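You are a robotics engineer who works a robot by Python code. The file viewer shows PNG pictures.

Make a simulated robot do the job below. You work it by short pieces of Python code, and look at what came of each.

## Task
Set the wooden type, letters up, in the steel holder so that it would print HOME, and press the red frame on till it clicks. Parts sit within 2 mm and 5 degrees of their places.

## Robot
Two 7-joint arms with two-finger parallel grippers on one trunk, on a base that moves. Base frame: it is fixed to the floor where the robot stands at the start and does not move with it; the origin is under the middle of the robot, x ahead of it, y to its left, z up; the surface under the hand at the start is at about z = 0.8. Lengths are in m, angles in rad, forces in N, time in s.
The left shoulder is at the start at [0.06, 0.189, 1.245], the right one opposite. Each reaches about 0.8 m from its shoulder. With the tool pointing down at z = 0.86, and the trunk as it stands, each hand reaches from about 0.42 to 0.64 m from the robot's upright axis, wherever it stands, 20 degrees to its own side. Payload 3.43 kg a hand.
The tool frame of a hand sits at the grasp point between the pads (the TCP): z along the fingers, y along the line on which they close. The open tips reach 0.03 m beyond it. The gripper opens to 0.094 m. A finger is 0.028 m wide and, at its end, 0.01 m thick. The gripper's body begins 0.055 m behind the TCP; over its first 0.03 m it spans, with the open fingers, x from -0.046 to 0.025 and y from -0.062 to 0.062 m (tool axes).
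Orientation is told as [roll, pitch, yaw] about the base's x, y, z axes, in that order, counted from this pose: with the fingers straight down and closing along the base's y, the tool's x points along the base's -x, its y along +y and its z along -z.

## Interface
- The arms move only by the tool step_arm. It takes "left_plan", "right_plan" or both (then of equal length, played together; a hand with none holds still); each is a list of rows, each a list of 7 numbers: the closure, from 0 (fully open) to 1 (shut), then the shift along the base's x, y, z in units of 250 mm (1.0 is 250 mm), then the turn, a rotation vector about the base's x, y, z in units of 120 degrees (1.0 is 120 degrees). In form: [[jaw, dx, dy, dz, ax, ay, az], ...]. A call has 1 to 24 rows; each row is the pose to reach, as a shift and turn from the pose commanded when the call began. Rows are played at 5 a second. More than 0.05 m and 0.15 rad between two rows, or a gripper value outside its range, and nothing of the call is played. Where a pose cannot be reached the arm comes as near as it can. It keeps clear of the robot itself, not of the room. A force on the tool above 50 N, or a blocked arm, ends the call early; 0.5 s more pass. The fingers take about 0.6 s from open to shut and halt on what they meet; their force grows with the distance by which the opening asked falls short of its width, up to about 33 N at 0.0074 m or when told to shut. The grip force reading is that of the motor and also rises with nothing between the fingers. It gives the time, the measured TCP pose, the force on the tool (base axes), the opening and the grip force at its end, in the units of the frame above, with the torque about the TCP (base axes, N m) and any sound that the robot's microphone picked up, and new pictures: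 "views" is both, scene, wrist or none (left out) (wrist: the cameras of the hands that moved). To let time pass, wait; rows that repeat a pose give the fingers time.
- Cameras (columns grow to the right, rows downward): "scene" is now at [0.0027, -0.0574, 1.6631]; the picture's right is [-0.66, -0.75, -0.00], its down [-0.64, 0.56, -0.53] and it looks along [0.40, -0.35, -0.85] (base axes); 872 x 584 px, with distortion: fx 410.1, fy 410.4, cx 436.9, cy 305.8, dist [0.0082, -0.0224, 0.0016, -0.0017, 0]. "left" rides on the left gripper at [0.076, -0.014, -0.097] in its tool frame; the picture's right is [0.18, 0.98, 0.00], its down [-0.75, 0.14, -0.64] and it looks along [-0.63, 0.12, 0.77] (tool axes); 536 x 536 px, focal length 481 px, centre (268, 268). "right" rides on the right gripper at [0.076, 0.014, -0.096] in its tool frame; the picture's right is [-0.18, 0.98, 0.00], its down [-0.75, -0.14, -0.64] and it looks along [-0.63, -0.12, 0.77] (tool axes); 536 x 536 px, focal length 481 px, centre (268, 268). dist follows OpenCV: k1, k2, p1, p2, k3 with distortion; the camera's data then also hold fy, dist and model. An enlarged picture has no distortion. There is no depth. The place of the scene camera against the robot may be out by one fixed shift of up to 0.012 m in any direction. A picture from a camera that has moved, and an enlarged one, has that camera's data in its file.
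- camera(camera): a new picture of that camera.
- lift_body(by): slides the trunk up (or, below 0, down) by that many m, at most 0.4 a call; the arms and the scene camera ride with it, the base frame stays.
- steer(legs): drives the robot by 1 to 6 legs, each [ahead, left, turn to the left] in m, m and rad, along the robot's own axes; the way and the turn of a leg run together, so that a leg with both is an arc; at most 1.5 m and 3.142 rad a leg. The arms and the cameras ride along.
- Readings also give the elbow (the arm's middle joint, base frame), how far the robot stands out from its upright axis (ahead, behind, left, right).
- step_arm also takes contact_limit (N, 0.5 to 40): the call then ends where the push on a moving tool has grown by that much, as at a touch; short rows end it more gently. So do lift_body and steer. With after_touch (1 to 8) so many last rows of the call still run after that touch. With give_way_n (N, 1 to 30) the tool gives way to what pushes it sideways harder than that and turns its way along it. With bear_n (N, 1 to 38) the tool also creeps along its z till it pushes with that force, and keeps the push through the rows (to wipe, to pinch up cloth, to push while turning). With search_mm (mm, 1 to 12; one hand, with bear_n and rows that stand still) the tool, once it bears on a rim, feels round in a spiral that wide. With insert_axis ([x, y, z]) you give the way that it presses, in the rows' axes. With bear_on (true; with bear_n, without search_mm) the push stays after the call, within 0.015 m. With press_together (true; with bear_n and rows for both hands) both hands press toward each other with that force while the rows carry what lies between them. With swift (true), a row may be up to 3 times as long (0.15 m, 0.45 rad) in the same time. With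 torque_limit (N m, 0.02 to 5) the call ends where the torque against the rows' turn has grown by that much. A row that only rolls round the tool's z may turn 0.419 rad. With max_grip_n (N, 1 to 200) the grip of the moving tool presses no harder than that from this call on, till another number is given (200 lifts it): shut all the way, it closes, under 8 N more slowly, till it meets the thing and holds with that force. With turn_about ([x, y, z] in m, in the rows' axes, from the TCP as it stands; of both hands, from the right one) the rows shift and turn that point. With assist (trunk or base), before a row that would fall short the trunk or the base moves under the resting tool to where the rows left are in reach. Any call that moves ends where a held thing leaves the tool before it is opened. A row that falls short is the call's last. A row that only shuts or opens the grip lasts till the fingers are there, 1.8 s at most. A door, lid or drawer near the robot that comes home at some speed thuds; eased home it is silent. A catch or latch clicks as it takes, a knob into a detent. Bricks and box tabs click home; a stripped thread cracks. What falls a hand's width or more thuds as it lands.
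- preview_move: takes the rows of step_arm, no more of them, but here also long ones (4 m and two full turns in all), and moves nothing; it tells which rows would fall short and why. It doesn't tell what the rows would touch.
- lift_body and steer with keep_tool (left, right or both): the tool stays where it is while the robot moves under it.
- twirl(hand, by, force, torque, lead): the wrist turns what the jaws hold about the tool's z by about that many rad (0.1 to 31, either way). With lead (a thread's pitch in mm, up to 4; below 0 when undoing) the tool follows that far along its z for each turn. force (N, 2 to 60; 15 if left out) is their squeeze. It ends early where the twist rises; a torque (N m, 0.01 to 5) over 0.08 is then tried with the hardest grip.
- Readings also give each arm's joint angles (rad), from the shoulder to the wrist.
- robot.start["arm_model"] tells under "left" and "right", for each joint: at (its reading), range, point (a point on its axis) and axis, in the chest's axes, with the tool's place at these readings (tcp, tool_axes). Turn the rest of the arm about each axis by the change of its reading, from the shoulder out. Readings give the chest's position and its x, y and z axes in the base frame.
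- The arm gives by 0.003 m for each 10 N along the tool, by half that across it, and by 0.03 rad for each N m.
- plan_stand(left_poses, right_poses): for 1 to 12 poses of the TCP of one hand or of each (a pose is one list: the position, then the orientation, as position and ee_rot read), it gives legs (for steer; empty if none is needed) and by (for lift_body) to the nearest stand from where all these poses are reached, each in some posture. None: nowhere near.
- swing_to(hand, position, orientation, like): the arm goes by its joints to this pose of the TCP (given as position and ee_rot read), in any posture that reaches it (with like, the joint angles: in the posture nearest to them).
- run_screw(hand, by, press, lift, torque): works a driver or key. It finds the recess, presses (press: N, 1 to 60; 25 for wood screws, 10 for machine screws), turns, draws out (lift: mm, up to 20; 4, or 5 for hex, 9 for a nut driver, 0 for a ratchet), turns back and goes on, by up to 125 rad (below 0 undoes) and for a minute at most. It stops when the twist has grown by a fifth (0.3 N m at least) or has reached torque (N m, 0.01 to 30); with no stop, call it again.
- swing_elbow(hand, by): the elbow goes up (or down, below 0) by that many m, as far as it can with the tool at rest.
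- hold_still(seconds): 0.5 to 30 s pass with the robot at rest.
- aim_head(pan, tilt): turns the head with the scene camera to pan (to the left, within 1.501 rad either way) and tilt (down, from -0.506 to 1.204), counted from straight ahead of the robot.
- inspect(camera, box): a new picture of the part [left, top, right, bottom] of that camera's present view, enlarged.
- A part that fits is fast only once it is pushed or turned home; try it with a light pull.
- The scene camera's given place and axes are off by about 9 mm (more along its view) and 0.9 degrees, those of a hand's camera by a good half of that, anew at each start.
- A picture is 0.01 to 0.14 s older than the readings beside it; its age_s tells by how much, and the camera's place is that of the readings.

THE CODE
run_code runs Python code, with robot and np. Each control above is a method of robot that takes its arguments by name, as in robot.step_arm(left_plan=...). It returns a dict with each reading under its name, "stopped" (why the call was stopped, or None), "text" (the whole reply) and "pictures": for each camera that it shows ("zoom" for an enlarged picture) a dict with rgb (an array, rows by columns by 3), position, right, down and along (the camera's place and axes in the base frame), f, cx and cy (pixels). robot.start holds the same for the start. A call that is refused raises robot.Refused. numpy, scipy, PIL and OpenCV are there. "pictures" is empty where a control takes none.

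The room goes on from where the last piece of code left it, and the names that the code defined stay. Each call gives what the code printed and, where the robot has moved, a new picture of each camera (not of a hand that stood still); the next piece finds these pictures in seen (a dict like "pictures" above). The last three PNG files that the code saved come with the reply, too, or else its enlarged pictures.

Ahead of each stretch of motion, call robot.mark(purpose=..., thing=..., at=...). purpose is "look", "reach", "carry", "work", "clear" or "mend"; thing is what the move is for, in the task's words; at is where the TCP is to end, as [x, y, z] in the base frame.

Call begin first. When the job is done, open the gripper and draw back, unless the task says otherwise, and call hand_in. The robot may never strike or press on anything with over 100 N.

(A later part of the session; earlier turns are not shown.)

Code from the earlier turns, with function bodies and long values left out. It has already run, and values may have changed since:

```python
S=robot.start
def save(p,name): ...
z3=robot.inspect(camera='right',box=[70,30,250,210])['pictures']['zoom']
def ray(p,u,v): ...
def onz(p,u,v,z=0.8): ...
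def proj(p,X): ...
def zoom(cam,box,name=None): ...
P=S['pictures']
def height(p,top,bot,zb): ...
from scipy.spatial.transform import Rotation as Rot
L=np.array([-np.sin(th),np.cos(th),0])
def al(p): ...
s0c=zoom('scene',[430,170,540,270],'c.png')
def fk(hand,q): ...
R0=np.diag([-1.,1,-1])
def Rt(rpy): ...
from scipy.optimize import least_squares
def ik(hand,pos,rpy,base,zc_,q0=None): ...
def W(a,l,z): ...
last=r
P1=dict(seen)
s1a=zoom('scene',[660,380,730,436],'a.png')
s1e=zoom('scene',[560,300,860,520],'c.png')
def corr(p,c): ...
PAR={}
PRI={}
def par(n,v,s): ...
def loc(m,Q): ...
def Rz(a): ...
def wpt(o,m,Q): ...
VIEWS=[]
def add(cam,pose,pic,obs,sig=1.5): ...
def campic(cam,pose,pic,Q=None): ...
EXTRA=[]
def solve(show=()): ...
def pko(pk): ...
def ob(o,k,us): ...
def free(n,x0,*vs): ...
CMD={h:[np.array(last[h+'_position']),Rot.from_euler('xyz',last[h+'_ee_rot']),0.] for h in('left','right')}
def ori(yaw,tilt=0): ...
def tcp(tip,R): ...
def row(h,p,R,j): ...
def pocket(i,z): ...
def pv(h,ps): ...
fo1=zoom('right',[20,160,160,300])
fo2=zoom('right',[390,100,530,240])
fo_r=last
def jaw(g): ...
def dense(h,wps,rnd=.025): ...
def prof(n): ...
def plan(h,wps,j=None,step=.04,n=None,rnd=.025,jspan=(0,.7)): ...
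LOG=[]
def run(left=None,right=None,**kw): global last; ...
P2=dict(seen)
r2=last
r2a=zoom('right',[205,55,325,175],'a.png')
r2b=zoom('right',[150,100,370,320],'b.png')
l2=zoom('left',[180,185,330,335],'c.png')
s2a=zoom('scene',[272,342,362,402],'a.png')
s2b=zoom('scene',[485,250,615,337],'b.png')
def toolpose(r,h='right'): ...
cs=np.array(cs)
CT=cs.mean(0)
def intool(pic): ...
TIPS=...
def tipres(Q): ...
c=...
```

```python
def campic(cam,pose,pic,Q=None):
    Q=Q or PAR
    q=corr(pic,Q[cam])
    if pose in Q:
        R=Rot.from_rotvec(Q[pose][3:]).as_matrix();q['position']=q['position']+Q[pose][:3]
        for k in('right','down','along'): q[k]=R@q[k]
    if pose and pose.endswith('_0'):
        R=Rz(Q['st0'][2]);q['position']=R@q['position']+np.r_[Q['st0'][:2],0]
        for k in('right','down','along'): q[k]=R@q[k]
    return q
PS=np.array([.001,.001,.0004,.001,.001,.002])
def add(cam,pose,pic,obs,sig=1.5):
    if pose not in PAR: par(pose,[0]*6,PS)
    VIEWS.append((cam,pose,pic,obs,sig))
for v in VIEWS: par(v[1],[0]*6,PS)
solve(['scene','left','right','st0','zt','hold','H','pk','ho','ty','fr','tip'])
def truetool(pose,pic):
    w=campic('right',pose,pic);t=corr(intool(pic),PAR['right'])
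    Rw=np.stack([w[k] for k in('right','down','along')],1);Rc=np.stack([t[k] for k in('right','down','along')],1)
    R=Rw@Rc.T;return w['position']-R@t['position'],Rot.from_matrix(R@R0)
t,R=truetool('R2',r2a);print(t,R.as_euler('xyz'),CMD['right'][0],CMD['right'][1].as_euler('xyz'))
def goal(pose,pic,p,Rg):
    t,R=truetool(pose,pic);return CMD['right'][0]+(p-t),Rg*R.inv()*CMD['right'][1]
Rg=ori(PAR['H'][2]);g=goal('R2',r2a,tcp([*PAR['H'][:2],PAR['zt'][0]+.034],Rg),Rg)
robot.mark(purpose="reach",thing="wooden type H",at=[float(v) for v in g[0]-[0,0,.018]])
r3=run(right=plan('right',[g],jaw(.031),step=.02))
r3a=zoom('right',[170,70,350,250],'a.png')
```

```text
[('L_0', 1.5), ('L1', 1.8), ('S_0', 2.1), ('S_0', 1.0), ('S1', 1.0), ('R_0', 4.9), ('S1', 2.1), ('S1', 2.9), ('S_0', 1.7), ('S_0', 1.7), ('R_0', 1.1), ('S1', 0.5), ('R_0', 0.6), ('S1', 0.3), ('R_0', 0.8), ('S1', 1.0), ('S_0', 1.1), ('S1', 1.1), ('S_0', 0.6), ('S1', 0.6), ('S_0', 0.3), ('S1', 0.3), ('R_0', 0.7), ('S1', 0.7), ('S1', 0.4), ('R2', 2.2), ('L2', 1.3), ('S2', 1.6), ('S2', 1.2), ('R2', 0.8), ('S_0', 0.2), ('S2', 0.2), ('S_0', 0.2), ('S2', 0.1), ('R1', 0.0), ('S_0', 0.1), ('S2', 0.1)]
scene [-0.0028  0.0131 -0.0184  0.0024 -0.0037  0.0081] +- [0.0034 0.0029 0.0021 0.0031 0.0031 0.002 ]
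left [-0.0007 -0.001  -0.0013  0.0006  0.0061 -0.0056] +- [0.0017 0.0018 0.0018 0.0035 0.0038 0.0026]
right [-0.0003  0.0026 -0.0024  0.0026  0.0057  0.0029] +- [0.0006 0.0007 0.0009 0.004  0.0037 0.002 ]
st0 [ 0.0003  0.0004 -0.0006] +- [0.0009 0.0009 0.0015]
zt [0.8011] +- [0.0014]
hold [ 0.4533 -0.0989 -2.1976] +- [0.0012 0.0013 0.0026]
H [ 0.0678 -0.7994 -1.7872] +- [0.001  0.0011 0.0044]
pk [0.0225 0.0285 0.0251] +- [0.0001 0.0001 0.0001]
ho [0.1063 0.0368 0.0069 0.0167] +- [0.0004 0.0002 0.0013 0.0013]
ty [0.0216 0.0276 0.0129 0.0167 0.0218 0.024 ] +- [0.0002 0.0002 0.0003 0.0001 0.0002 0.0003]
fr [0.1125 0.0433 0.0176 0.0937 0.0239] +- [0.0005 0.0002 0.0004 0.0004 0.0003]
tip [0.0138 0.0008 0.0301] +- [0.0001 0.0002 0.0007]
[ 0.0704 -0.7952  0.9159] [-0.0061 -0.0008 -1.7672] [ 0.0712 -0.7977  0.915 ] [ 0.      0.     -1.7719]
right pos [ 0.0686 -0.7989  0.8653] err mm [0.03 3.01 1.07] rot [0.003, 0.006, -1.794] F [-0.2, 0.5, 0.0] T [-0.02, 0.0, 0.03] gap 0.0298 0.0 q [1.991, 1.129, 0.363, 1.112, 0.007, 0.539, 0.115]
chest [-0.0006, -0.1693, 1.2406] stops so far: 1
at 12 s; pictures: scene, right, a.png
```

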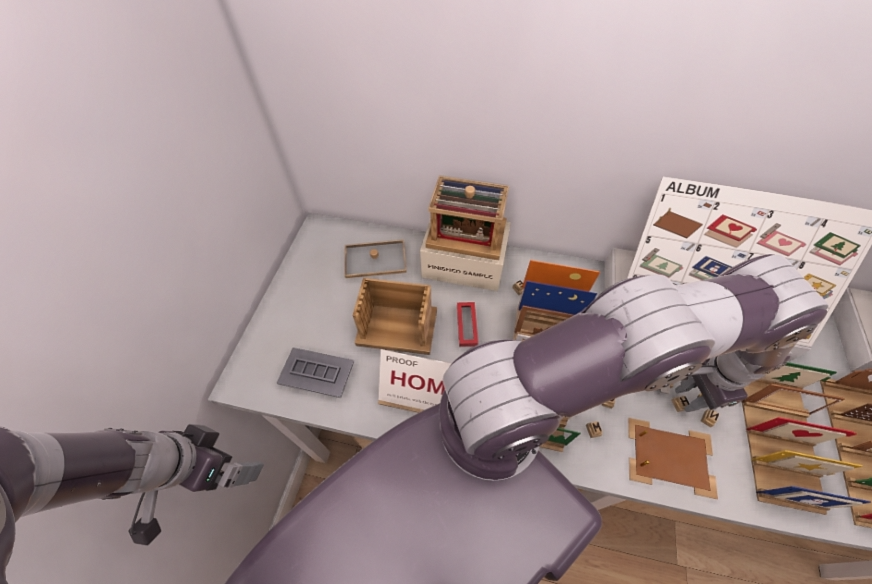

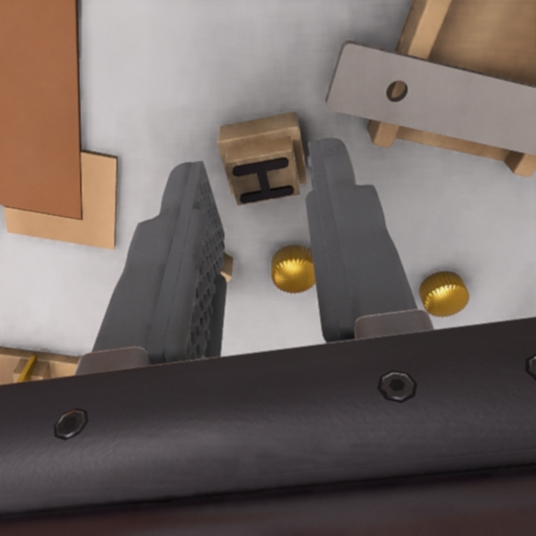

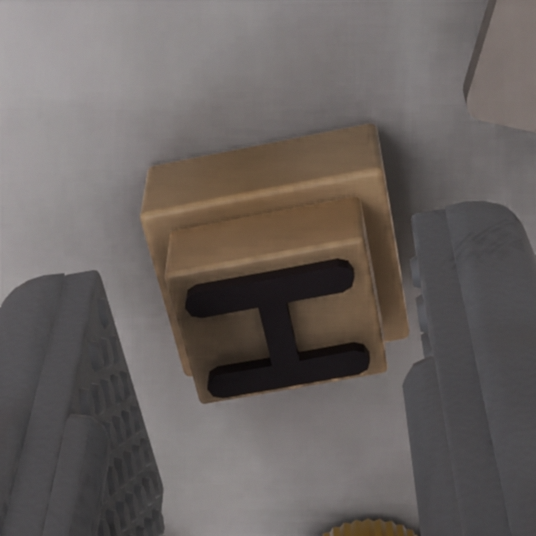

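```python
P3=dict(seen)
add('right','R3',r3a,ob('H','t1',[(201,404),(164,275),(366,240),(387,372)])+ob('H','b1',[(184,376),(140,214),(385,171),(408,337)])+ob('H','b0',[None,(150,164),(377,123)]),2)
add('right','R3',P3['right'],[('strip',None,(325,108))],2)
TIPS+= [(r3a,.0298,1,-1,(98,269)),(r3a,.0298,-1,-1,(165,489)),(r3a,.0298,1,1,(412,214))]
free('hole',[.1,-.77,.82],('right','R2',P2['right'],(369,57)),('right','R3',P3['right'],(397,91)),('scene','S1',s1a,(110,51)))
free('jig2',[.0,-.79,.804],('right','R2',P2['right'],(135.5,190.5)),('right','R3',P3['right'],(113.5,249)),('scene','S1',s1e,(418,349)))
solve(['right','zt','H','ty','tip']);print(tipres(PAR)*2)
t,R=truetool('R3',r3a);print(t,R.as_euler('xyz'),CMD['right'][0],CMD['right'][1].as_euler('xyz'))
print('H from tool',R.inv().apply(np.r_[PAR['H'][:2],PAR['zt']]-t))
print('strip in H',Rz(PAR['H'][2]).T@(PAR['strip']-np.r_[PAR['H'][:2],PAR['zt']]))
```

```text
[('L_0', 1.5), ('L1', 1.8), ('S_0', 2.1), ('S_0', 1.0), ('S1', 1.0), ('R_0', 5.0), ('S1', 2.1), ('S1', 3.3), ('S_0', 1.9), ('S_0', 1.9), ('R_0', 1.3), ('S1', 0.5), ('R_0', 0.5), ('S1', 0.2), ('R_0', 0.8), ('S1', 1.0), ('S_0', 1.1), ('S1', 1.1), ('S_0', 0.6), ('S1', 0.6), ('S_0', 0.3), ('S1', 0.3), ('R_0', 0.6), ('S1', 0.7), ('S1', 1.5), ('R2', 2.3), ('L2', 1.3), ('S2', 1.7), ('S2', 1.2), ('R2', 0.5), ('S_0', 0.2), ('S2', 0.2), ('S_0', 0.2), ('S2', 0.1), ('R1', 0.0), ('S_0', 0.0), ('S2', 0.0), ('R3', 2.5), ('R3', 2.3), ('R2', 0.3), ('R3', 0.5), ('S1', 0.2), ('R2', 0.2), ('R3', 0.7), ('S1', 1.3)]
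right [-0.0003  0.0023 -0.0026  0.0007  0.0059  0.0029] +- [0.0005 0.0007 0.0008 0.0038 0.0033 0.0018]
zt [0.8013] +- [0.0012]
H [ 0.0676 -0.7995 -1.7902] +- [0.0007 0.0009 0.0037]
ty [0.0216 0.0276 0.0131 0.0167 0.0218 0.0241] +- [0.0002 0.0001 0.0003 0.0001 0.0001 0.0003]
tip [0.0138 0.0009 0.0301] +- [0.0001 0.0001 0.0007]
[-0.4219 -0.1416  0.8872 -2.5345  0.7753  0.3411 -0.1773 -0.6843  0.0775
  3.0296  0.0009  0.0973  0.1657  0.2152 -0.8495  0.3913 -0.9245  0.4425]
[ 0.0679 -0.7985  0.8654] [ 0.0038  0.005  -1.7934] [ 0.0686 -0.8019  0.8642] [ 0.0061  0.0008 -1.792 ]
H from tool [ 0.0013 -0.0003 -0.0642]
strip in H [-0.0185  0.0233  0.019 ]
at 12 s; pictures: none, as the robot has not moved
```

```python
Rg=ori(PAR['H'][2]);g=goal('R3',r3a,tcp([*PAR['H'][:2],PAR['zt'][0]+.0152],Rg),Rg)
robot.mark(purpose="reach",thing="wooden type H",at=[float(v) for v in g[0]])
pr=plan('right',[g],step=.008);pr+=[[jaw(.021)]+pr[-1][1:],[1.]+pr[-1][1:]]
r4=run(right=pr)
r4a=zoom('right',[170,100,350,280],'a.png')
```

```text
right pos [ 0.0685 -0.7998  0.8464] err mm [0.2  3.07 1.13] rot [0.002, 0.001, -1.784] F [0.4, 0.0, 0.7] T [-0.02, 0.04, 0.0] gap 0.0207 32.1 q [1.991, 1.194, 0.353, 1.063, 0.002, 0.531, 0.11]
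chest [-0.0008, -0.1694, 1.241] stops so far: 1
at 15 s; pictures: scene, right, a.png
```

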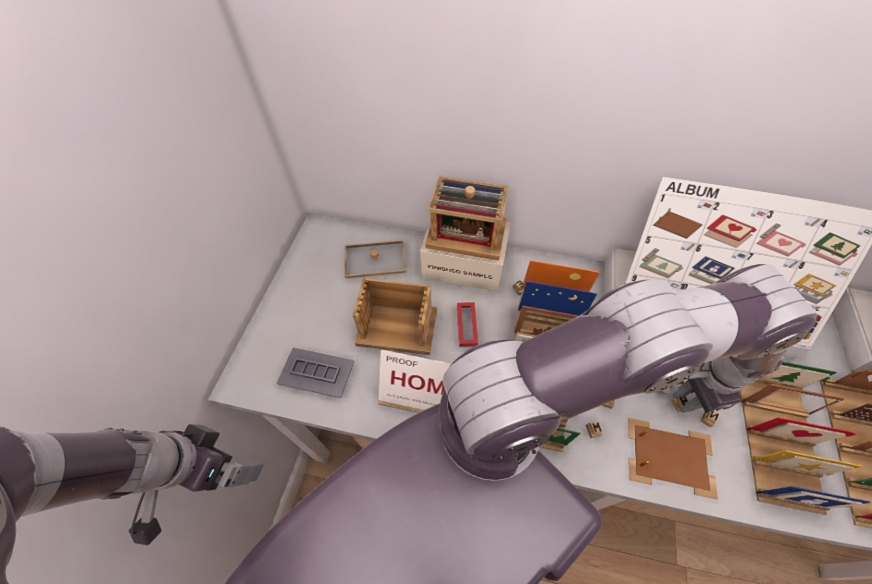

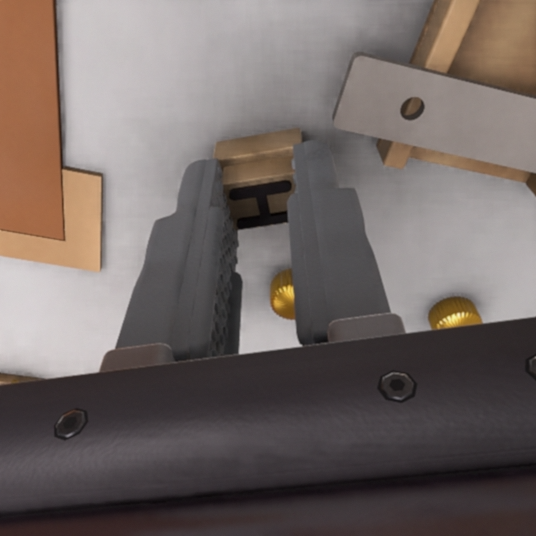

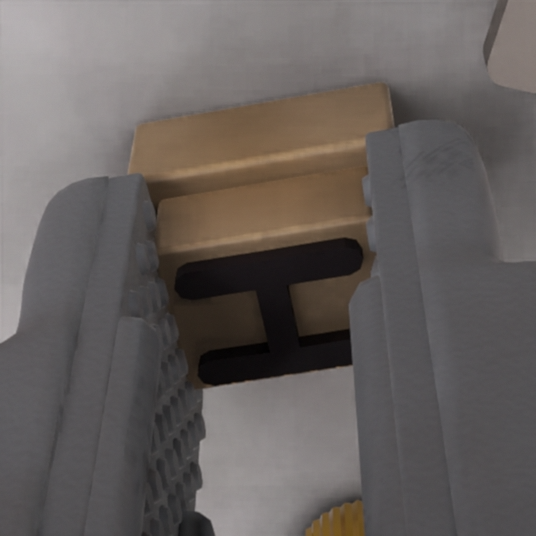

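```python
P4=dict(seen)
add('right','R4',P4['right'],[('strip',None,(332.5,125)),('hole',None,(412.5,108)),('jig2',None,(100,271.5))],1.5)
yh=PAR['hold'][2];Rb=ori(yh);c0=CMD['right'][0];Ra=CMD['right'][1]
end=pocket(0,.885)
wps=[(np.r_[c0[:2],.97],Ra),(W(.53,-.50,1.045),Ra),(W(.54,-.2,1.045),ori(-2.0)),(W(.47,.06,1.02),Rb),(pocket(0,.96),Rb),(end,Rb)]
pr=plan('right',wps,step=.048);print(len(pr))
print(robot.preview_move(right_plan=pr[:24])['text'])
```

```text
23
every row is in reach
at 15 s; pictures: scene
```

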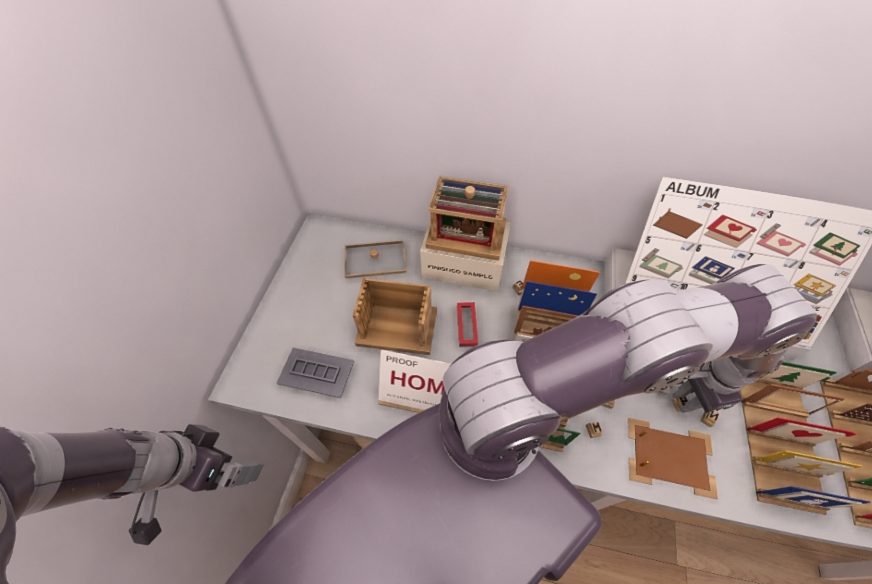

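```python
robot.mark(purpose="carry",thing="wooden type H",at=[float(v) for v in pocket(0,.853)])
r5=run(right=pr)
r5a=zoom('right',[140,0,380,240],'a.png')
l5=zoom('left',[160,200,310,350],'b.png')
r5b=zoom('right',[170,100,350,280],'c.png')
```

```text
right pos [ 0.4328 -0.1265  0.887 ] err mm [1.5  3.07 2.  ] rot [-0.002, 0.003, -2.198] F [-0.6, 0.1, -0.2] T [-0.04, 0.0, 0.01] gap 0.0207 32.3 q [-0.246, 0.799, 0.604, 1.504, 0.014, 0.232, 2.749]
chest [0.0001, -0.1661, 1.2448] stops so far: 1
at 20 s; pictures: scene, right, a.png, b.png, c.png
```

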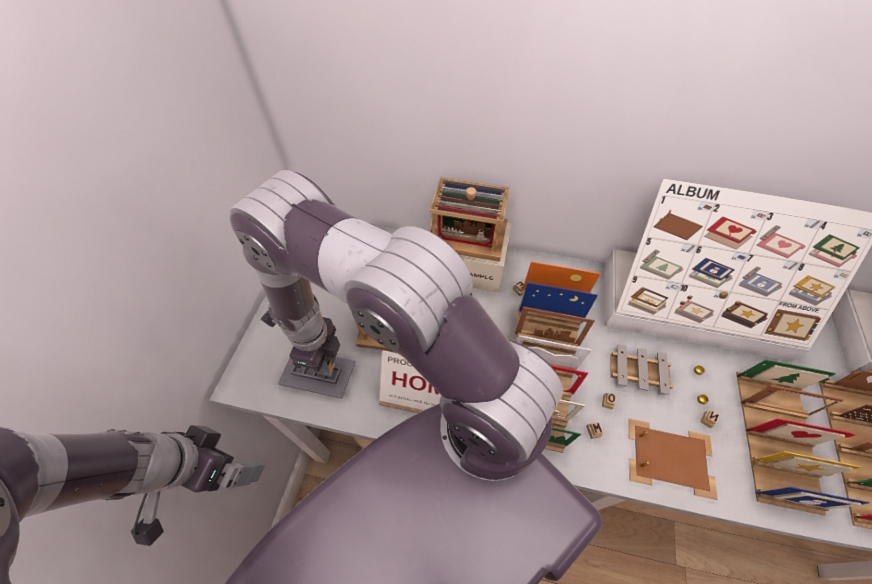

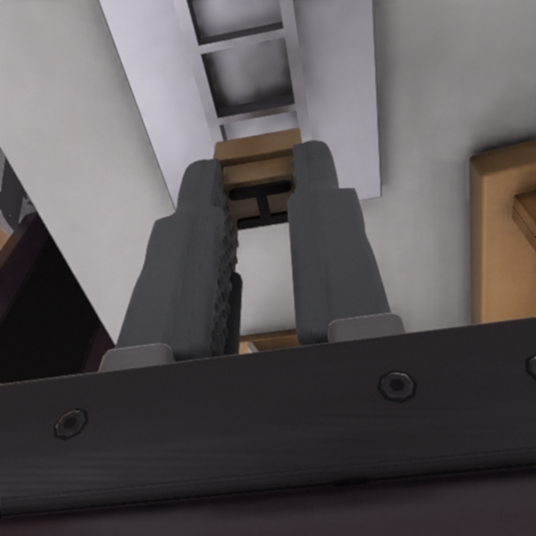

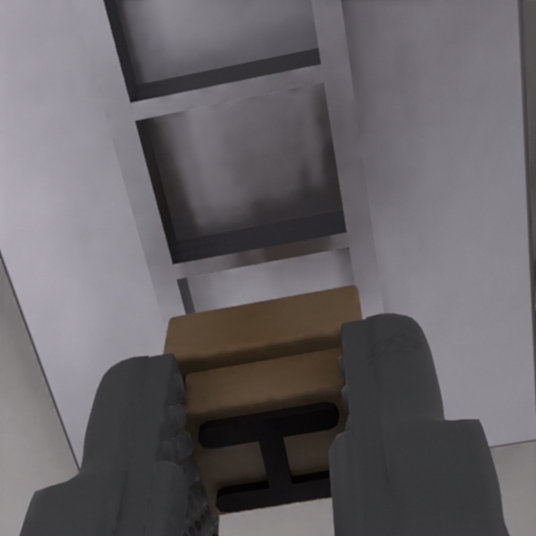

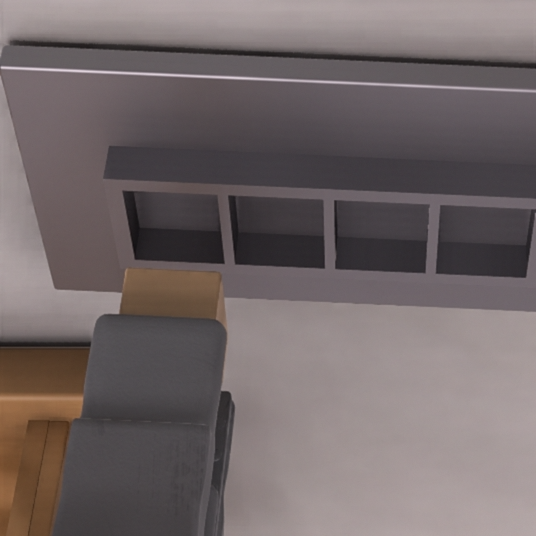

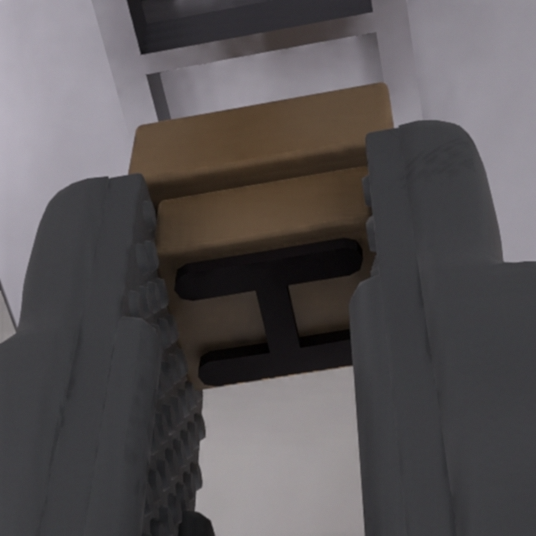

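```python
def wpt(o,m,Q):
    if m is None: return Q[o]
    return Rz(Q[o][2])@loc(m,Q)+np.array([Q[o][0],Q[o][1],Q['zt'][0]+(Q[o][3] if len(Q[o])>3 else 0)])
def held(n,i,z): par(n,[*pocket(i,0)[:2],PAR['hold'][2],z],np.array([.02,.02,.1,.02]))
def off(n,i):
    d=Rz(PAR['hold'][2]).T@(np.r_[PAR[n][:2],PAR[n][3]]-pocket(i,PAR['ho'][3]));print(n,'offset mm',(d*1e3).round(2),'yaw deg',np.degrees(PAR[n][2]-PAR['hold'][2]).round(2));return d
par('H4',PAR['H'].copy(),np.array([.001,.001,.02]))
add('right','R4',r4a,ob('H4','b0',[None,(137,125),(388,82)])+ob('H4','t1',[(192,389),(156,254)])+ob('H4','t0',[None,(160,199)]),2)
held('H5',0,.04)
add('right','R5',r5a,pko([[None,(176,279),(349,247)],[(172,264),(135,121),(324,82),(347,233)],[(131,103),None,None,(321,64)]]),1)
add('right','R5',r5b,ob('H5','b0',[None,(137,126),(387,82)])+ob('H5','t1',[(192,390),(156,255)])+ob('H5','t0',[None,(160,200)]),2)
add('left','L5',l5,pko([[(123,190),(218,194),(225,263),(134,260)],[(229,195),(324,199),(325,268),(235,264)],[(335,200),(430,204),(426,273),(336,269)]])+ob('hold','ot',[(104,178)])+ob('hold','ob',[(110,146)])+ob('H5','b0',[(126,268),(221,272)]),1)
import time;t0=time.time()
solve(['right','zt','hold','ty','pk','ho']);print(time.time()-t0)
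off('H5',0)
t,R=truetool('R4',r4a);print('in hand at pick',R.inv().apply(np.r_[PAR['H4'][:2],PAR['zt']]-t),PAR['H4'][2]-R.as_euler('xyz')[2])
t,R=truetool('R5',r5a);print('in hand now',R.inv().apply(np.r_[PAR['H5'][:2],PAR['zt']+PAR['H5'][3]]-t),R.as_euler('xyz'),t,CMD['right'][0])
```

```text
[('L_0', 1.6), ('L1', 1.6), ('S_0', 2.1), ('S_0', 1.0), ('S1', 1.1), ('R_0', 4.8), ('S1', 2.1), ('S1', 3.5), ('S_0', 2.1), ('S_0', 1.8), ('R_0', 1.2), ('S1', 0.5), ('R_0', 0.7), ('S1', 0.3), ('R_0', 0.7), ('S1', 0.9), ('S_0', 1.1), ('S1', 1.1), ('S_0', 0.5), ('S1', 0.6), ('S_0', 0.3), ('S1', 0.3), ('R_0', 0.8), ('S1', 0.8), ('S1', 2.1), ('R2', 2.5), ('L2', 1.0), ('S2', 1.8), ('S2', 1.1), ('R2', 0.3), ('S_0', 0.2), ('S2', 0.2), ('S_0', 0.2), ('S2', 0.2), ('R1', 0.0), ('S_0', 0.0), ('S2', 0.0), ('R3', 2.6), ('R3', 1.9), ('R2', 0.6), ('R3', 0.2), ('S1', 0.2), ('R2', 0.6), ('R3', 0.7), ('S1', 1.4), ('R4', 0.6), ('R4', 2.0), ('R5', 0.8), ('R5', 2.0), ('L5', 1.2)]
right [-0.0006  0.0024 -0.0028  0.0008  0.0076  0.0033] +- [0.0005 0.0007 0.0008 0.0034 0.0029 0.0017]
zt [0.8008] +- [0.001]
hold [ 0.4521 -0.0974 -2.197 ] +- [0.0008 0.0008 0.002 ]
ty [0.0217 0.0277 0.0131 0.0167 0.0219 0.0241] +- [0.0001 0.0001 0.0002 0.0001 0.0001 0.0002]
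pk [0.0226 0.0285 0.0251] +- [0.0001 0.0001 0.0001]
ho [0.1061 0.0368 0.0081 0.0179] +- [0.0003 0.0002 0.0008 0.0008]
9.855464935302734
H5 offset mm [-3.33  1.   21.39] yaw deg 0.18
in hand at pick [-0.001   0.0003 -0.0456] -0.005189170814293265
in hand now [-0.0003  0.0002 -0.0467] [-0.0024  0.0016 -2.1973] [ 0.4325 -0.1261  0.8868] [ 0.4313 -0.1296  0.885 ]
at 20 s; pictures: none, as the robot has not moved
```

```python
def nudge(d,dyaw=0,step=.008,j=None,**kw):
    p=CMD['right'][0]+Rz(PAR['hold'][2])@np.array(d);R=Rot.from_euler('z',dyaw)*CMD['right'][1]
    return run(right=plan('right',[(p,R)],j,step=step),**kw)
r6=nudge([.0033,-.001,-.0187],-.003)
r6a=zoom('right',[170,60,350,240],'a.png')
l6=zoom('left',[170,215,270,315],'b.png')
```

```text
right pos [ 0.4285 -0.1302  0.8679] err mm [-0.06  1.46  1.6 ] rot [-0.002, 0.003, -2.198] F [0.7, 0.7, -1.6] T [-0.03, 0.02, 0.01] gap 0.0207 32.6 q [-0.243, 0.85, 0.614, 1.475, 0.017, 0.201, 2.744]
chest [0.0001, -0.166, 1.2448] stops so far: 1
at 22 s; pictures: scene, right, a.png, b.png
```

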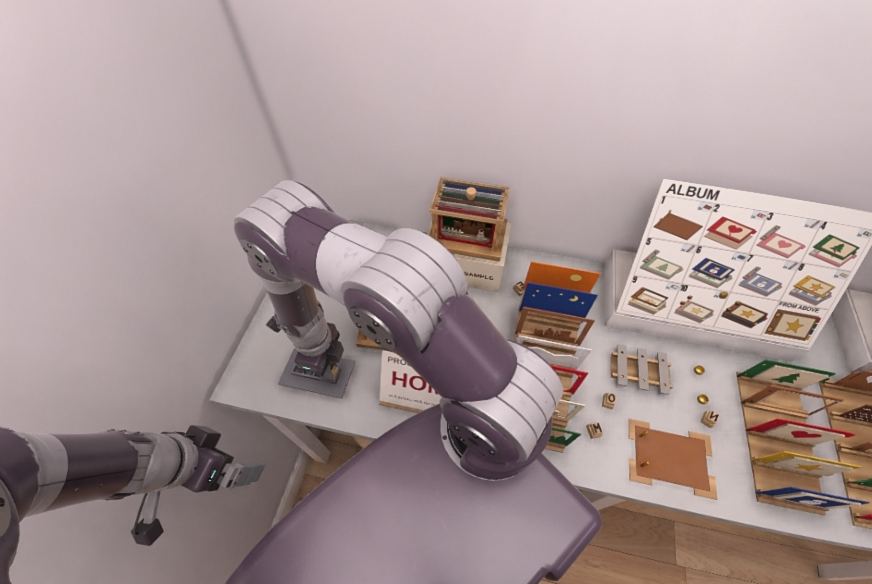

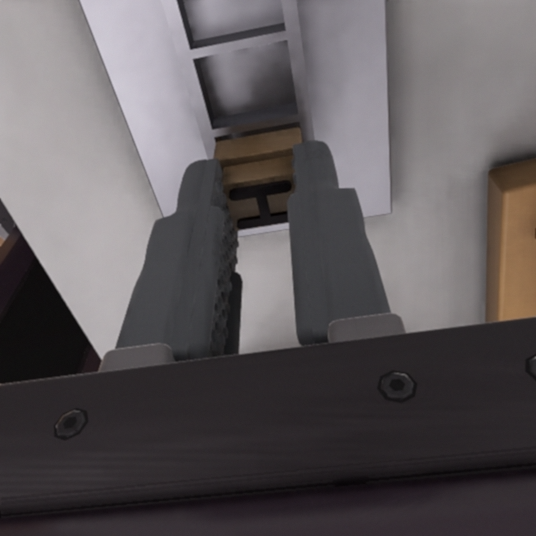

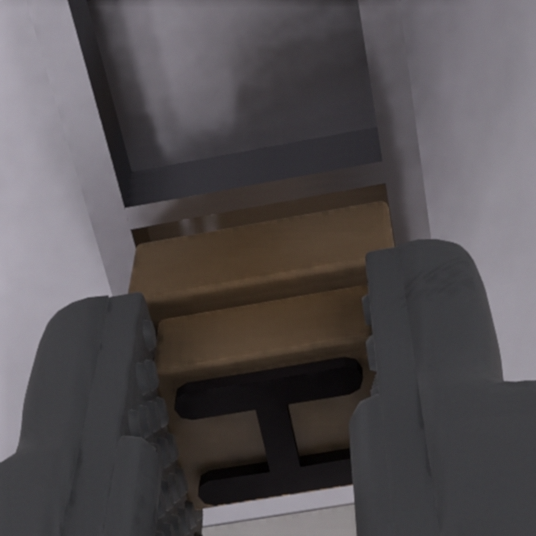

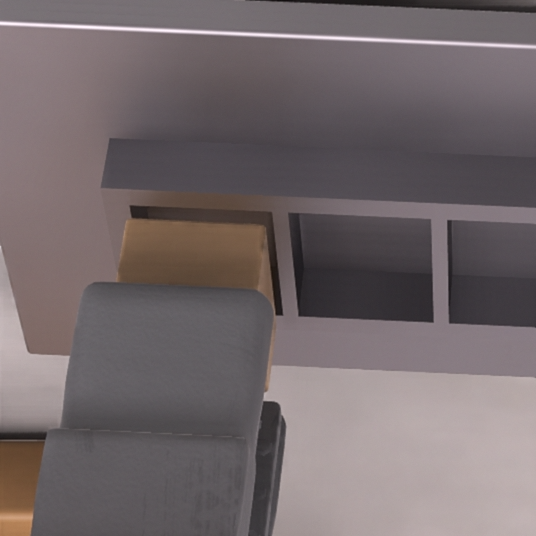

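```python
def local(views,i,tilt=False,x0=None):
    def f(x):
        res=[]
        Rr=Rz(x[2])@Rot.from_euler('xy',x[4:6]).as_matrix()
        for k,(cam,pics) in enumerate(views):
            Q=dict(PAR);Q['tmp']=x[6+6*k:12+6*k];res.append(Q['tmp']/PS)
            for pic,obs in pics:
                X=np.array([Rr@loc(m,Q)+[x[0],x[1],Q['zt'][0]+x[3]] if o=='p' else wpt(o,m,Q) for o,m,_ in obs])
                res.append((proj(campic(cam,'tmp',pic,Q),X)-np.array([u for *_,u in obs])).ravel())
        res.append(x[4:6]/(.05 if tilt else .004))
        return np.concatenate(res)
    s=least_squares(f,np.r_[pocket(i,0)[:2],PAR['hold'][2],.02,np.zeros(2+6*len(views))] if x0 is None else np.r_[x0,np.zeros(2+6*len(views))],x_scale=.001);x=s.x
    d=Rz(PAR['hold'][2]).T@(np.r_[x[:2],x[3]]-pocket(i,PAR['ho'][3]));dy=x[2]-PAR['hold'][2]
    print('offset mm',(d*1e3).round(2),'yaw',np.degrees(dy).round(2),'tilt',np.degrees(x[4:6]).round(2),'maxres',np.abs(s.fun).max().round(1));return d,dy
d,dy=local([('right',[(r6a,pko([[None,(130,230),(386,182)],[(124,208),None,None,(382,160)]])+ob('p','b0',[None,(137,245),(387,201)])),(seen['right'],pko([[],[None,(193,59),(287,40)]]))]),
 ('left',[(l6,pko([[(130,205),(272,211),(283,315)],[(288,212),(431,218),(434,322),(298,316)]])+ob('p','b0',[(126,218),(266,224)]))])],0)
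```

```text
offset mm [0.62 0.24 2.21] yaw -0.2 tilt [-0.   -0.03] maxres 1.7
at 22 s; pictures: none, as the robot has not moved
```

```python
def insert(d,dy,depth=.0098,extra=.0012,lim=4):
    Rh=Rz(PAR['hold'][2]);R=Rot.from_euler('z',-dy)*CMD['right'][1];p0=CMD['right'][0]+Rh@[-d[0],-d[1],0]
    tot=d[2]+depth+extra;zs=[.0003]+list(np.linspace(.0003,tot,7)[1:]);z0=last['right_position'][2]
    r=run(right=[row('right',p0-[0,0,z],R,1.) for z in zs],contact_limit=lim)
    print('went down mm',(z0-r['right_position'][2])*1e3,'expected',(d[2]+depth)*1e3);return r
r7=insert(d,dy*.5)
r7a=zoom('right',[170,60,350,240],'a.png')
l7=zoom('left',[170,215,270,315],'b.png')
```

```text
right pos [ 0.429  -0.1294  0.8547] err mm [0. 0. 0.] rot [-0.002, 0.001, -2.198] F [-1.1, -1.3, 1.7] T [-0.04, 0.0, 0.01] gap 0.0207 31.7 q [-0.244, 0.89, 0.614, 1.443, 0.016, 0.194, 2.745]
chest [-0.0003, -0.1662, 1.2448] stops so far: 1
stopped in row 7 (right hand): the force on the tool changed by as much as was asked; the commanded pose now lies on the row's line, as far along as the tool got
went down mm 13.199999999999989 expected 12.007680812287747
at 24 s; pictures: scene, right, a.png, b.png
```

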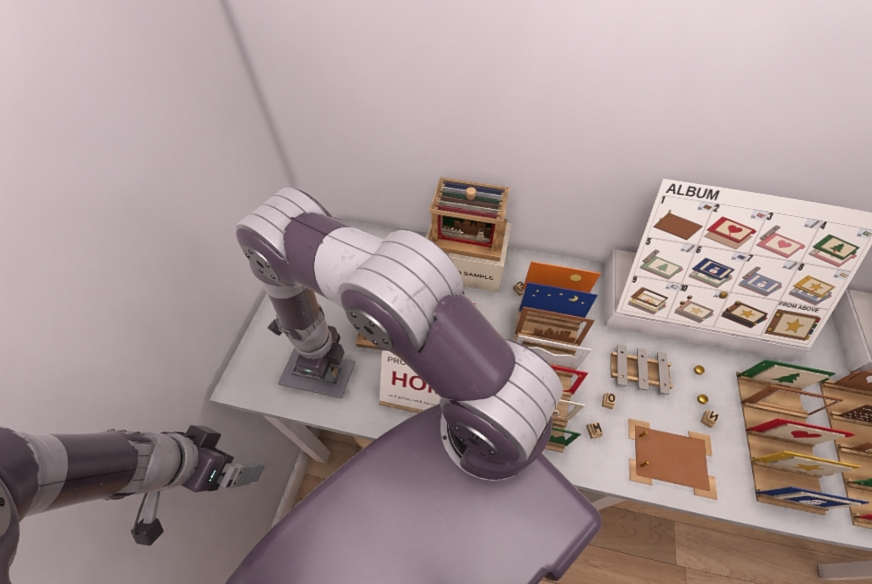

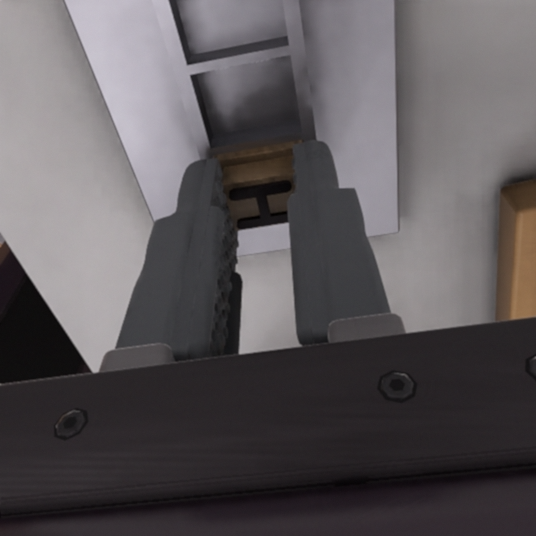

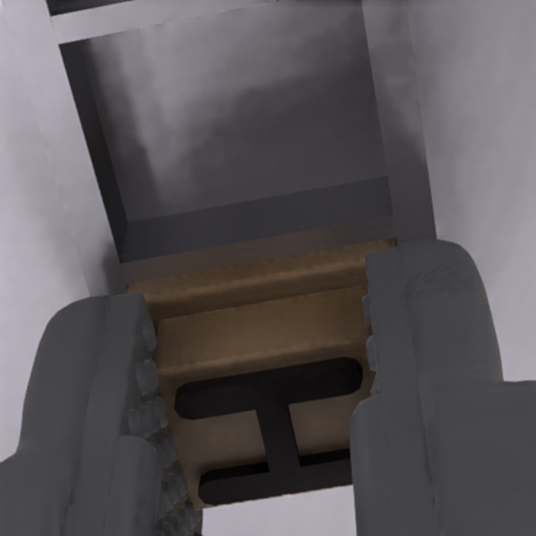

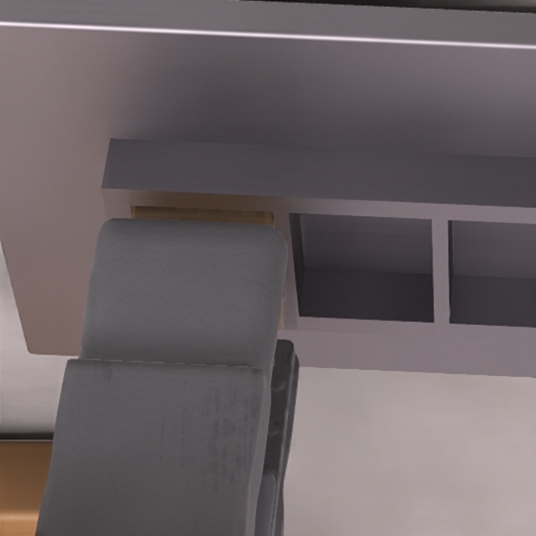

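```python
CMD['right'][0]=CMD['right'][0]-np.array([0,.0015,.0016]);CMD['right'][1]=LOG[-2][1]['right'][1]
s7a=zoom('scene',[490,300,700,460],'a.png')
s7b=zoom('scene',[255,290,360,400],'b.png')
for n,i,t in [('O',1,0),('O',1,.15),('M',2,.15),('M',2,.25),('E',3,.1),('E',3,.2)]:
    Ra=ori(PAR[n][2],t);Rb=ori(yh,t);x=PAR[n][:2]
    print(n,t);pv('right',[(pocket(0,1.02),ori(yh)),(tcp(W(.55,-.2,1.01),Ra),Ra),(tcp([*x,.97],Ra),Ra),(tcp([*x,.817],Ra),Ra),(tcp([*x,.97],Ra),Ra),(tcp(W(.55,-.2,1.01),Ra),Ra),(tcp(pocket(i,.97),Rb),Rb),(tcp(pocket(i,.86),Rb),Rb),(tcp(pocket(i,.822),Rb),Rb)])
```

```text
O 0
every row is in reach
O 0.15
every row is in reach
M 0.15
every row is in reach
M 0.25
every row is in reach
E 0.1
every row is in reach
E 0.2
every row is in reach
at 24 s; pictures: scene, a.png, b.png
```

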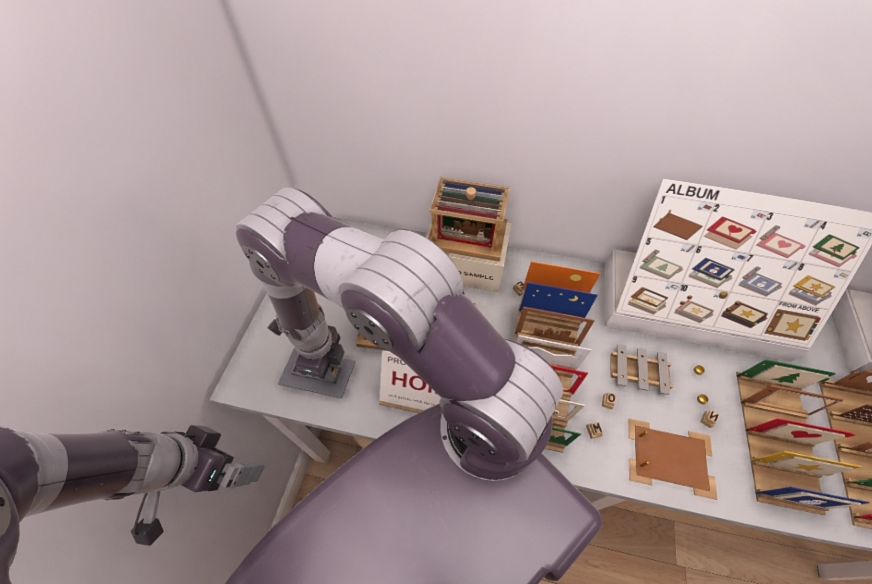

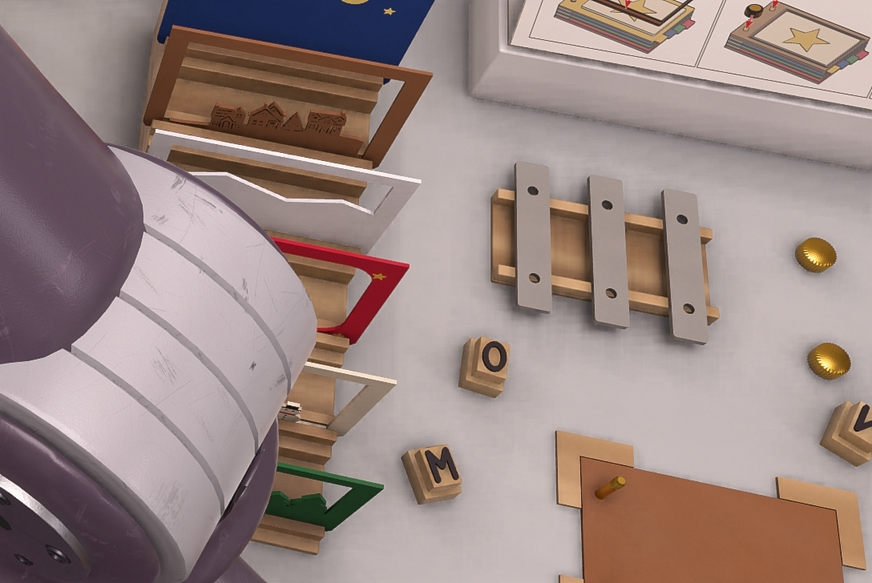

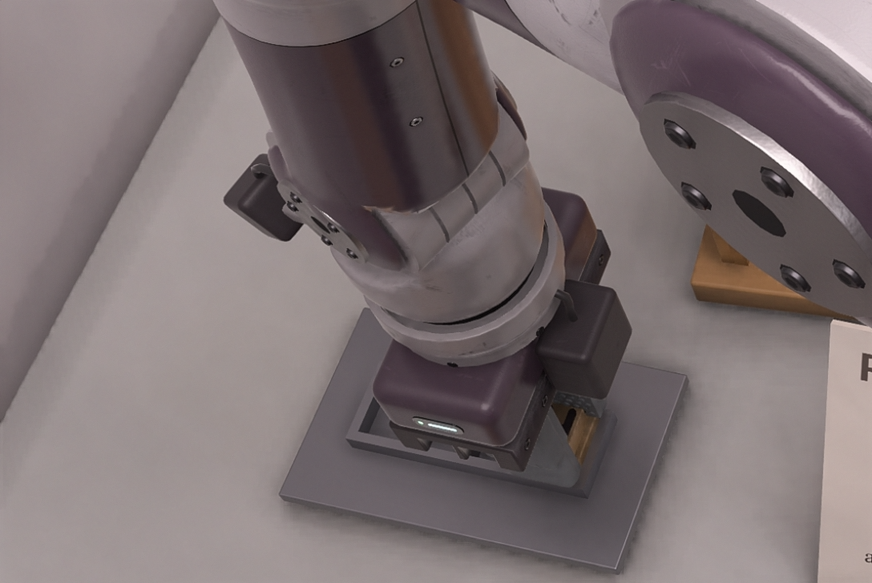

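```python
cp=campic('scene',None,s7a)
PL={}
for n,u in dict(green=(384,485),white=(397,381),red=(409,265),snow=(421,180),brown=(433,73)).items():
    o,d_=ray(cp,*u);t=(-.376-o@L)/(d_@L);PL[n]=al(o+t*d_);print(n,PL[n])
print(al(onz(cp,518,308,.82)),al(onz(cp,551,313,.82)))
for n,t in [('O',0),('O',.15),('M',.15),('M',.25),('E',0),('E',.1),('E',.2)]:
    Ra=ori(PAR[n][2],t);T=tcp([*PAR[n][:2],.8165],Ra);Rm=Ra.as_matrix()@R0
    box=np.array([CT[0]+sx*.014*CT[1]+sy*.014*CT[2]+sz*CT[3] for sx in(-1,1) for sy in(-1,1) for sz in(0.002,-.026)])
    print(n,t);print(np.array([al(T+Rm@b) for b in box]).T.round(3))
```

```text
green [ 0.3776 -0.376   0.9119]
white [ 0.4266 -0.376   0.9292]
red [ 0.4848 -0.376   0.9447]
snow [ 0.5264 -0.376   0.9622]
brown [ 0.5829 -0.376   0.9793]
[ 0.5329 -0.4765  0.82  ] [ 0.5339 -0.4957  0.82  ]
O 0
[[ 0.509  0.514  0.503  0.508  0.536  0.541  0.529  0.535]
 [-0.372 -0.355 -0.392 -0.375 -0.38  -0.363 -0.401 -0.383]
 [ 0.933  0.955  0.951  0.973  0.933  0.955  0.951  0.973]]
O 0.15
[[ 0.507  0.512  0.5    0.505  0.534  0.539  0.527  0.532]
 [-0.39  -0.376 -0.413 -0.399 -0.398 -0.385 -0.421 -0.407]
 [ 0.945  0.969  0.96   0.984  0.944  0.968  0.959  0.983]]
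M 0.15
[[ 0.401  0.399  0.406  0.404  0.428  0.426  0.433  0.431]
 [-0.364 -0.35  -0.387 -0.373 -0.358 -0.344 -0.382 -0.367]
 [ 0.945  0.969  0.96   0.984  0.944  0.968  0.959  0.983]]
M 0.25
[[ 0.406  0.404  0.412  0.41   0.433  0.432  0.439  0.438]
 [-0.376 -0.364 -0.401 -0.389 -0.371 -0.358 -0.395 -0.383]
 [ 0.951  0.977  0.964  0.989  0.95   0.975  0.962  0.987]]
E 0
[[ 0.69   0.68   0.701  0.692  0.713  0.703  0.725  0.715]
 [-0.173 -0.158 -0.191 -0.176 -0.157 -0.143 -0.175 -0.16 ]
 [ 0.933  0.955  0.951  0.973  0.933  0.955  0.951  0.973]]
E 0.1
[[ 0.698  0.69   0.711  0.703  0.721  0.713  0.734  0.726]
 [-0.182 -0.168 -0.201 -0.187 -0.166 -0.153 -0.185 -0.172]
 [ 0.941  0.964  0.957  0.98   0.941  0.964  0.957  0.98 ]]
E 0.2
[[ 0.707  0.7    0.721  0.714  0.73   0.724  0.744  0.738]
 [-0.191 -0.179 -0.211 -0.199 -0.175 -0.164 -0.195 -0.184]
 [ 0.948  0.973  0.962  0.986  0.947  0.972  0.961  0.985]]
at 24 s; pictures: none, as the robot has not moved
```

```python
def release(g=.031):
    p,R,_=CMD['right'];return run(right=[row('right',p,R,jaw(g))])
def runlong(wps,j=None,step=.046,**kw):
    pr=plan('right',wps,j,step=step,**kw);print('rows',len(pr))
    if len(pr)>24: pr=plan('right',wps,j,step=.0495,**kw)
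    assert len(pr)<=24,len(pr)
    tx=robot.preview_move(right_plan=pr)['text'];print(tx);assert 'every row' in tx
    return run(right=pr)
robot.mark(purpose="clear",thing="wooden type H",at=[float(v) for v in pocket(0,.96)])
release()
TI=.22;Ra=ori(PAR['O'][2],TI);c0,Rc,_=CMD['right'];x=PAR['O'][:2]
wps=[(np.r_[c0[:2],.96],Rc),(W(.48,.06,1.02),Rc),(W(.55,-.2,1.045),ori(-2.25,.1)),(tcp(W(.51,-.42,1.005),Ra),Ra),(tcp([*x,.95],Ra),Ra),(tcp([*x,.85],Ra),Ra)]
robot.mark(purpose="reach",thing="wooden type O",at=[float(v) for v in tcp([*x,.818],Ra)])
r8=runlong(wps)
P8=dict(right=robot.camera(camera='right')['pictures']['right'])
r8a=zoom('right',[170,100,350,280],'a.png')
s8=zoom('scene',[520,320,680,440],'b.png')
l8=zoom('left',[180,185,330,335],'c.png')
```

```text
right pos [ 0.4285 -0.1297  0.8571] err mm [-0.5  1.2  4. ] rot [-0.002, 0.003, -2.198] F [-0.3, 0.0, -0.1] T [0.0, 0.02, 0.01] gap 0.0307 0.1 q [-0.246, 0.887, 0.616, 1.447, 0.016, 0.188, 2.747]
chest [0.0, -0.166, 1.2448] stops so far: 1
rows 21
every row is in reach
right pos [ 0.1308 -0.6655  0.8805] err mm [-0.45  1.54  1.22] rot [0.0, 0.221, -2.303] F [0.6, -0.1, 0.9] T [-0.02, 0.0, -0.01] gap 0.0307 0.1 q [1.932, 0.735, 0.794, 1.354, 0.326, 0.452, 0.384]
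chest [-0.0002, -0.1702, 1.2444] stops so far: 1
at 30 s; pictures: scene, right, a.png, b.png, c.png
```

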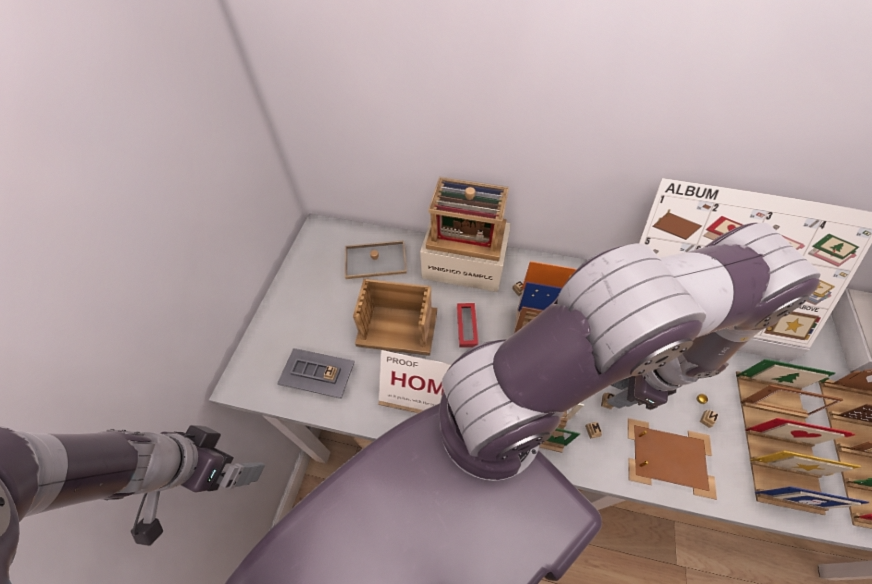

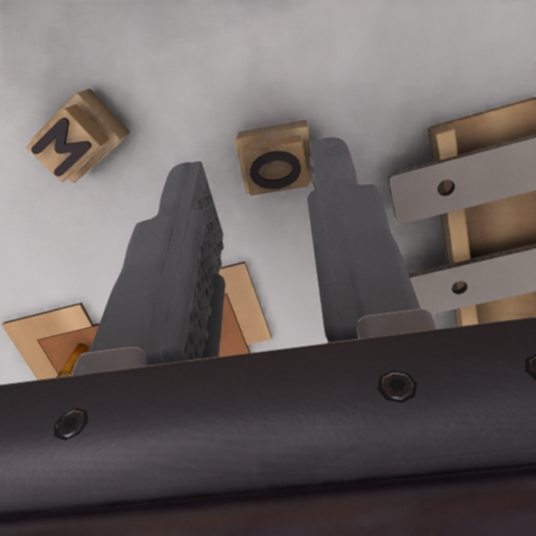

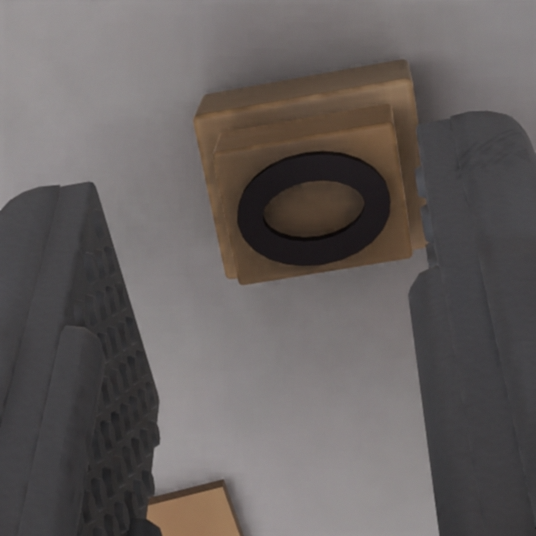

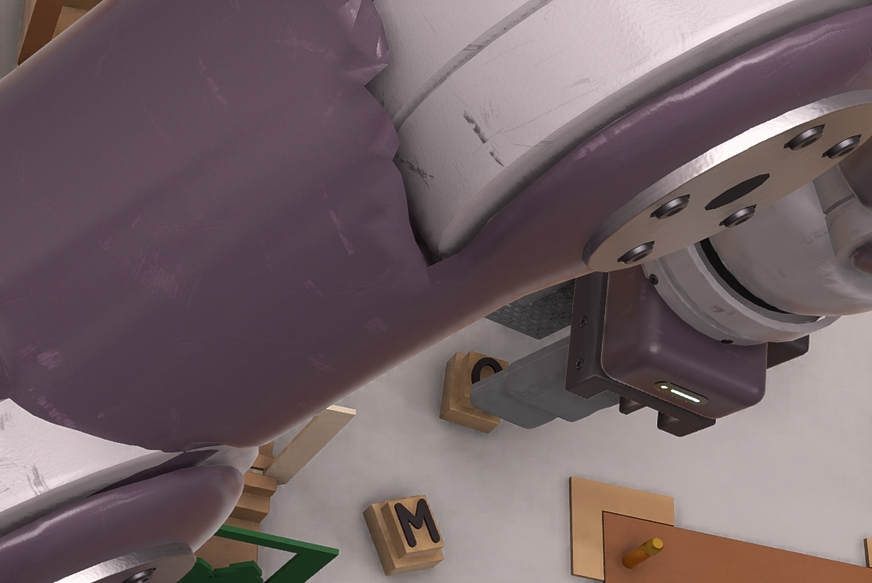

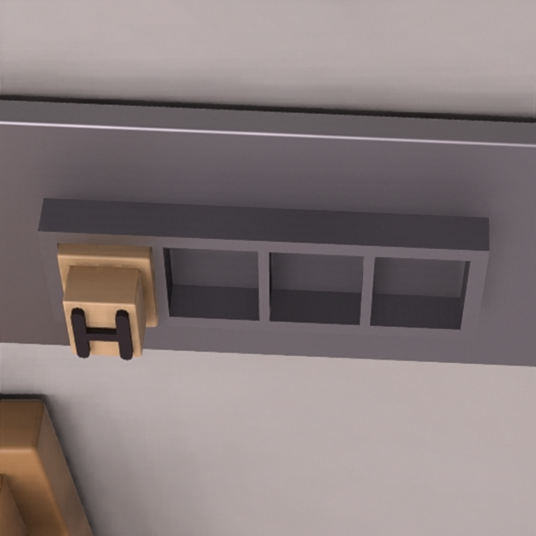

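```python
add('right','R8',r8a,ob('O','t1',[(240,286),(213,155),(394,122),(412,257)])+ob('O','b1',[(226,279),(193,117),(413,79)])+ob('O','b0',[None,(205,94),(407,59)]),1.5)
add('right','R8',P8['right'],ob('M','b0',[None,(90,88),(130,132)])+ob('M','t1',[(26,147)]),1.5)
import io,contextlib
solve(['right','zt','O','M','ty'])
t,R=truetool('R8',r8a);print(t,R.as_euler('xyz'),CMD['right'][0])
Rg=ori(PAR['O'][2],TI);pg=tcp([*PAR['O'][:2],PAR['zt'][0]+.0168],Rg);g=goal('R8',r8a,pg,Rg);print('move',Rz(PAR['O'][2]).T@(pg-t))
```

```text
[('L_0', 1.6), ('L1', 1.6), ('S_0', 2.0), ('S_0', 1.0), ('S1', 1.0), ('R_0', 4.4), ('S1', 2.8), ('S1', 3.8), ('S_0', 2.3), ('S_0', 1.9), ('R_0', 1.1), ('S1', 0.4), ('R_0', 0.6), ('S1', 0.3), ('R_0', 0.8), ('S1', 1.0), ('S_0', 1.1), ('S1', 1.1), ('S_0', 0.6), ('S1', 0.6), ('S_0', 0.3), ('S1', 0.3), ('R_0', 0.6), ('S1', 0.6), ('S1', 1.9), ('R2', 1.8), ('L2', 1.0), ('S2', 1.8), ('S2', 1.0), ('R2', 0.3), ('S_0', 0.2), ('S2', 0.2), ('S_0', 0.2), ('S2', 0.2), ('R1', 0.0), ('S_0', 0.0), ('S2', 0.0), ('R3', 2.6), ('R3', 1.8), ('R2', 0.6), ('R3', 0.1), ('S1', 0.4), ('R2', 0.6), ('R3', 0.7), ('S1', 1.4), ('R4', 0.6), ('R4', 2.2), ('R5', 0.8), ('R5', 2.4), ('L5', 1.2), ('R8', 1.6), ('R8', 44.8)]
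right [-0.0002  0.0028 -0.0027  0.0037  0.005   0.0017] +- [0.0004 0.0007 0.0008 0.0032 0.0027 0.0017]
zt [0.8] +- [0.001]
O [ 0.1354 -0.6624 -2.3056] +- [0.0005 0.0005 0.0046]
M [ 0.0946 -0.5971 -1.8186] +- [0.0005 0.0006 0.0082]
ty [0.0217 0.0277 0.0133 0.0166 0.0219 0.0244] +- [0.0001 0.0001 0.0002 0.0001 0.0001 0.0002]
[ 0.1294 -0.6646  0.8807] [-0.0009  0.221  -2.3015] [ 0.1313 -0.667   0.8793]
move [ 0.0009  0.003  -0.0346]
at 30 s; pictures: none, as the robot has not moved
```

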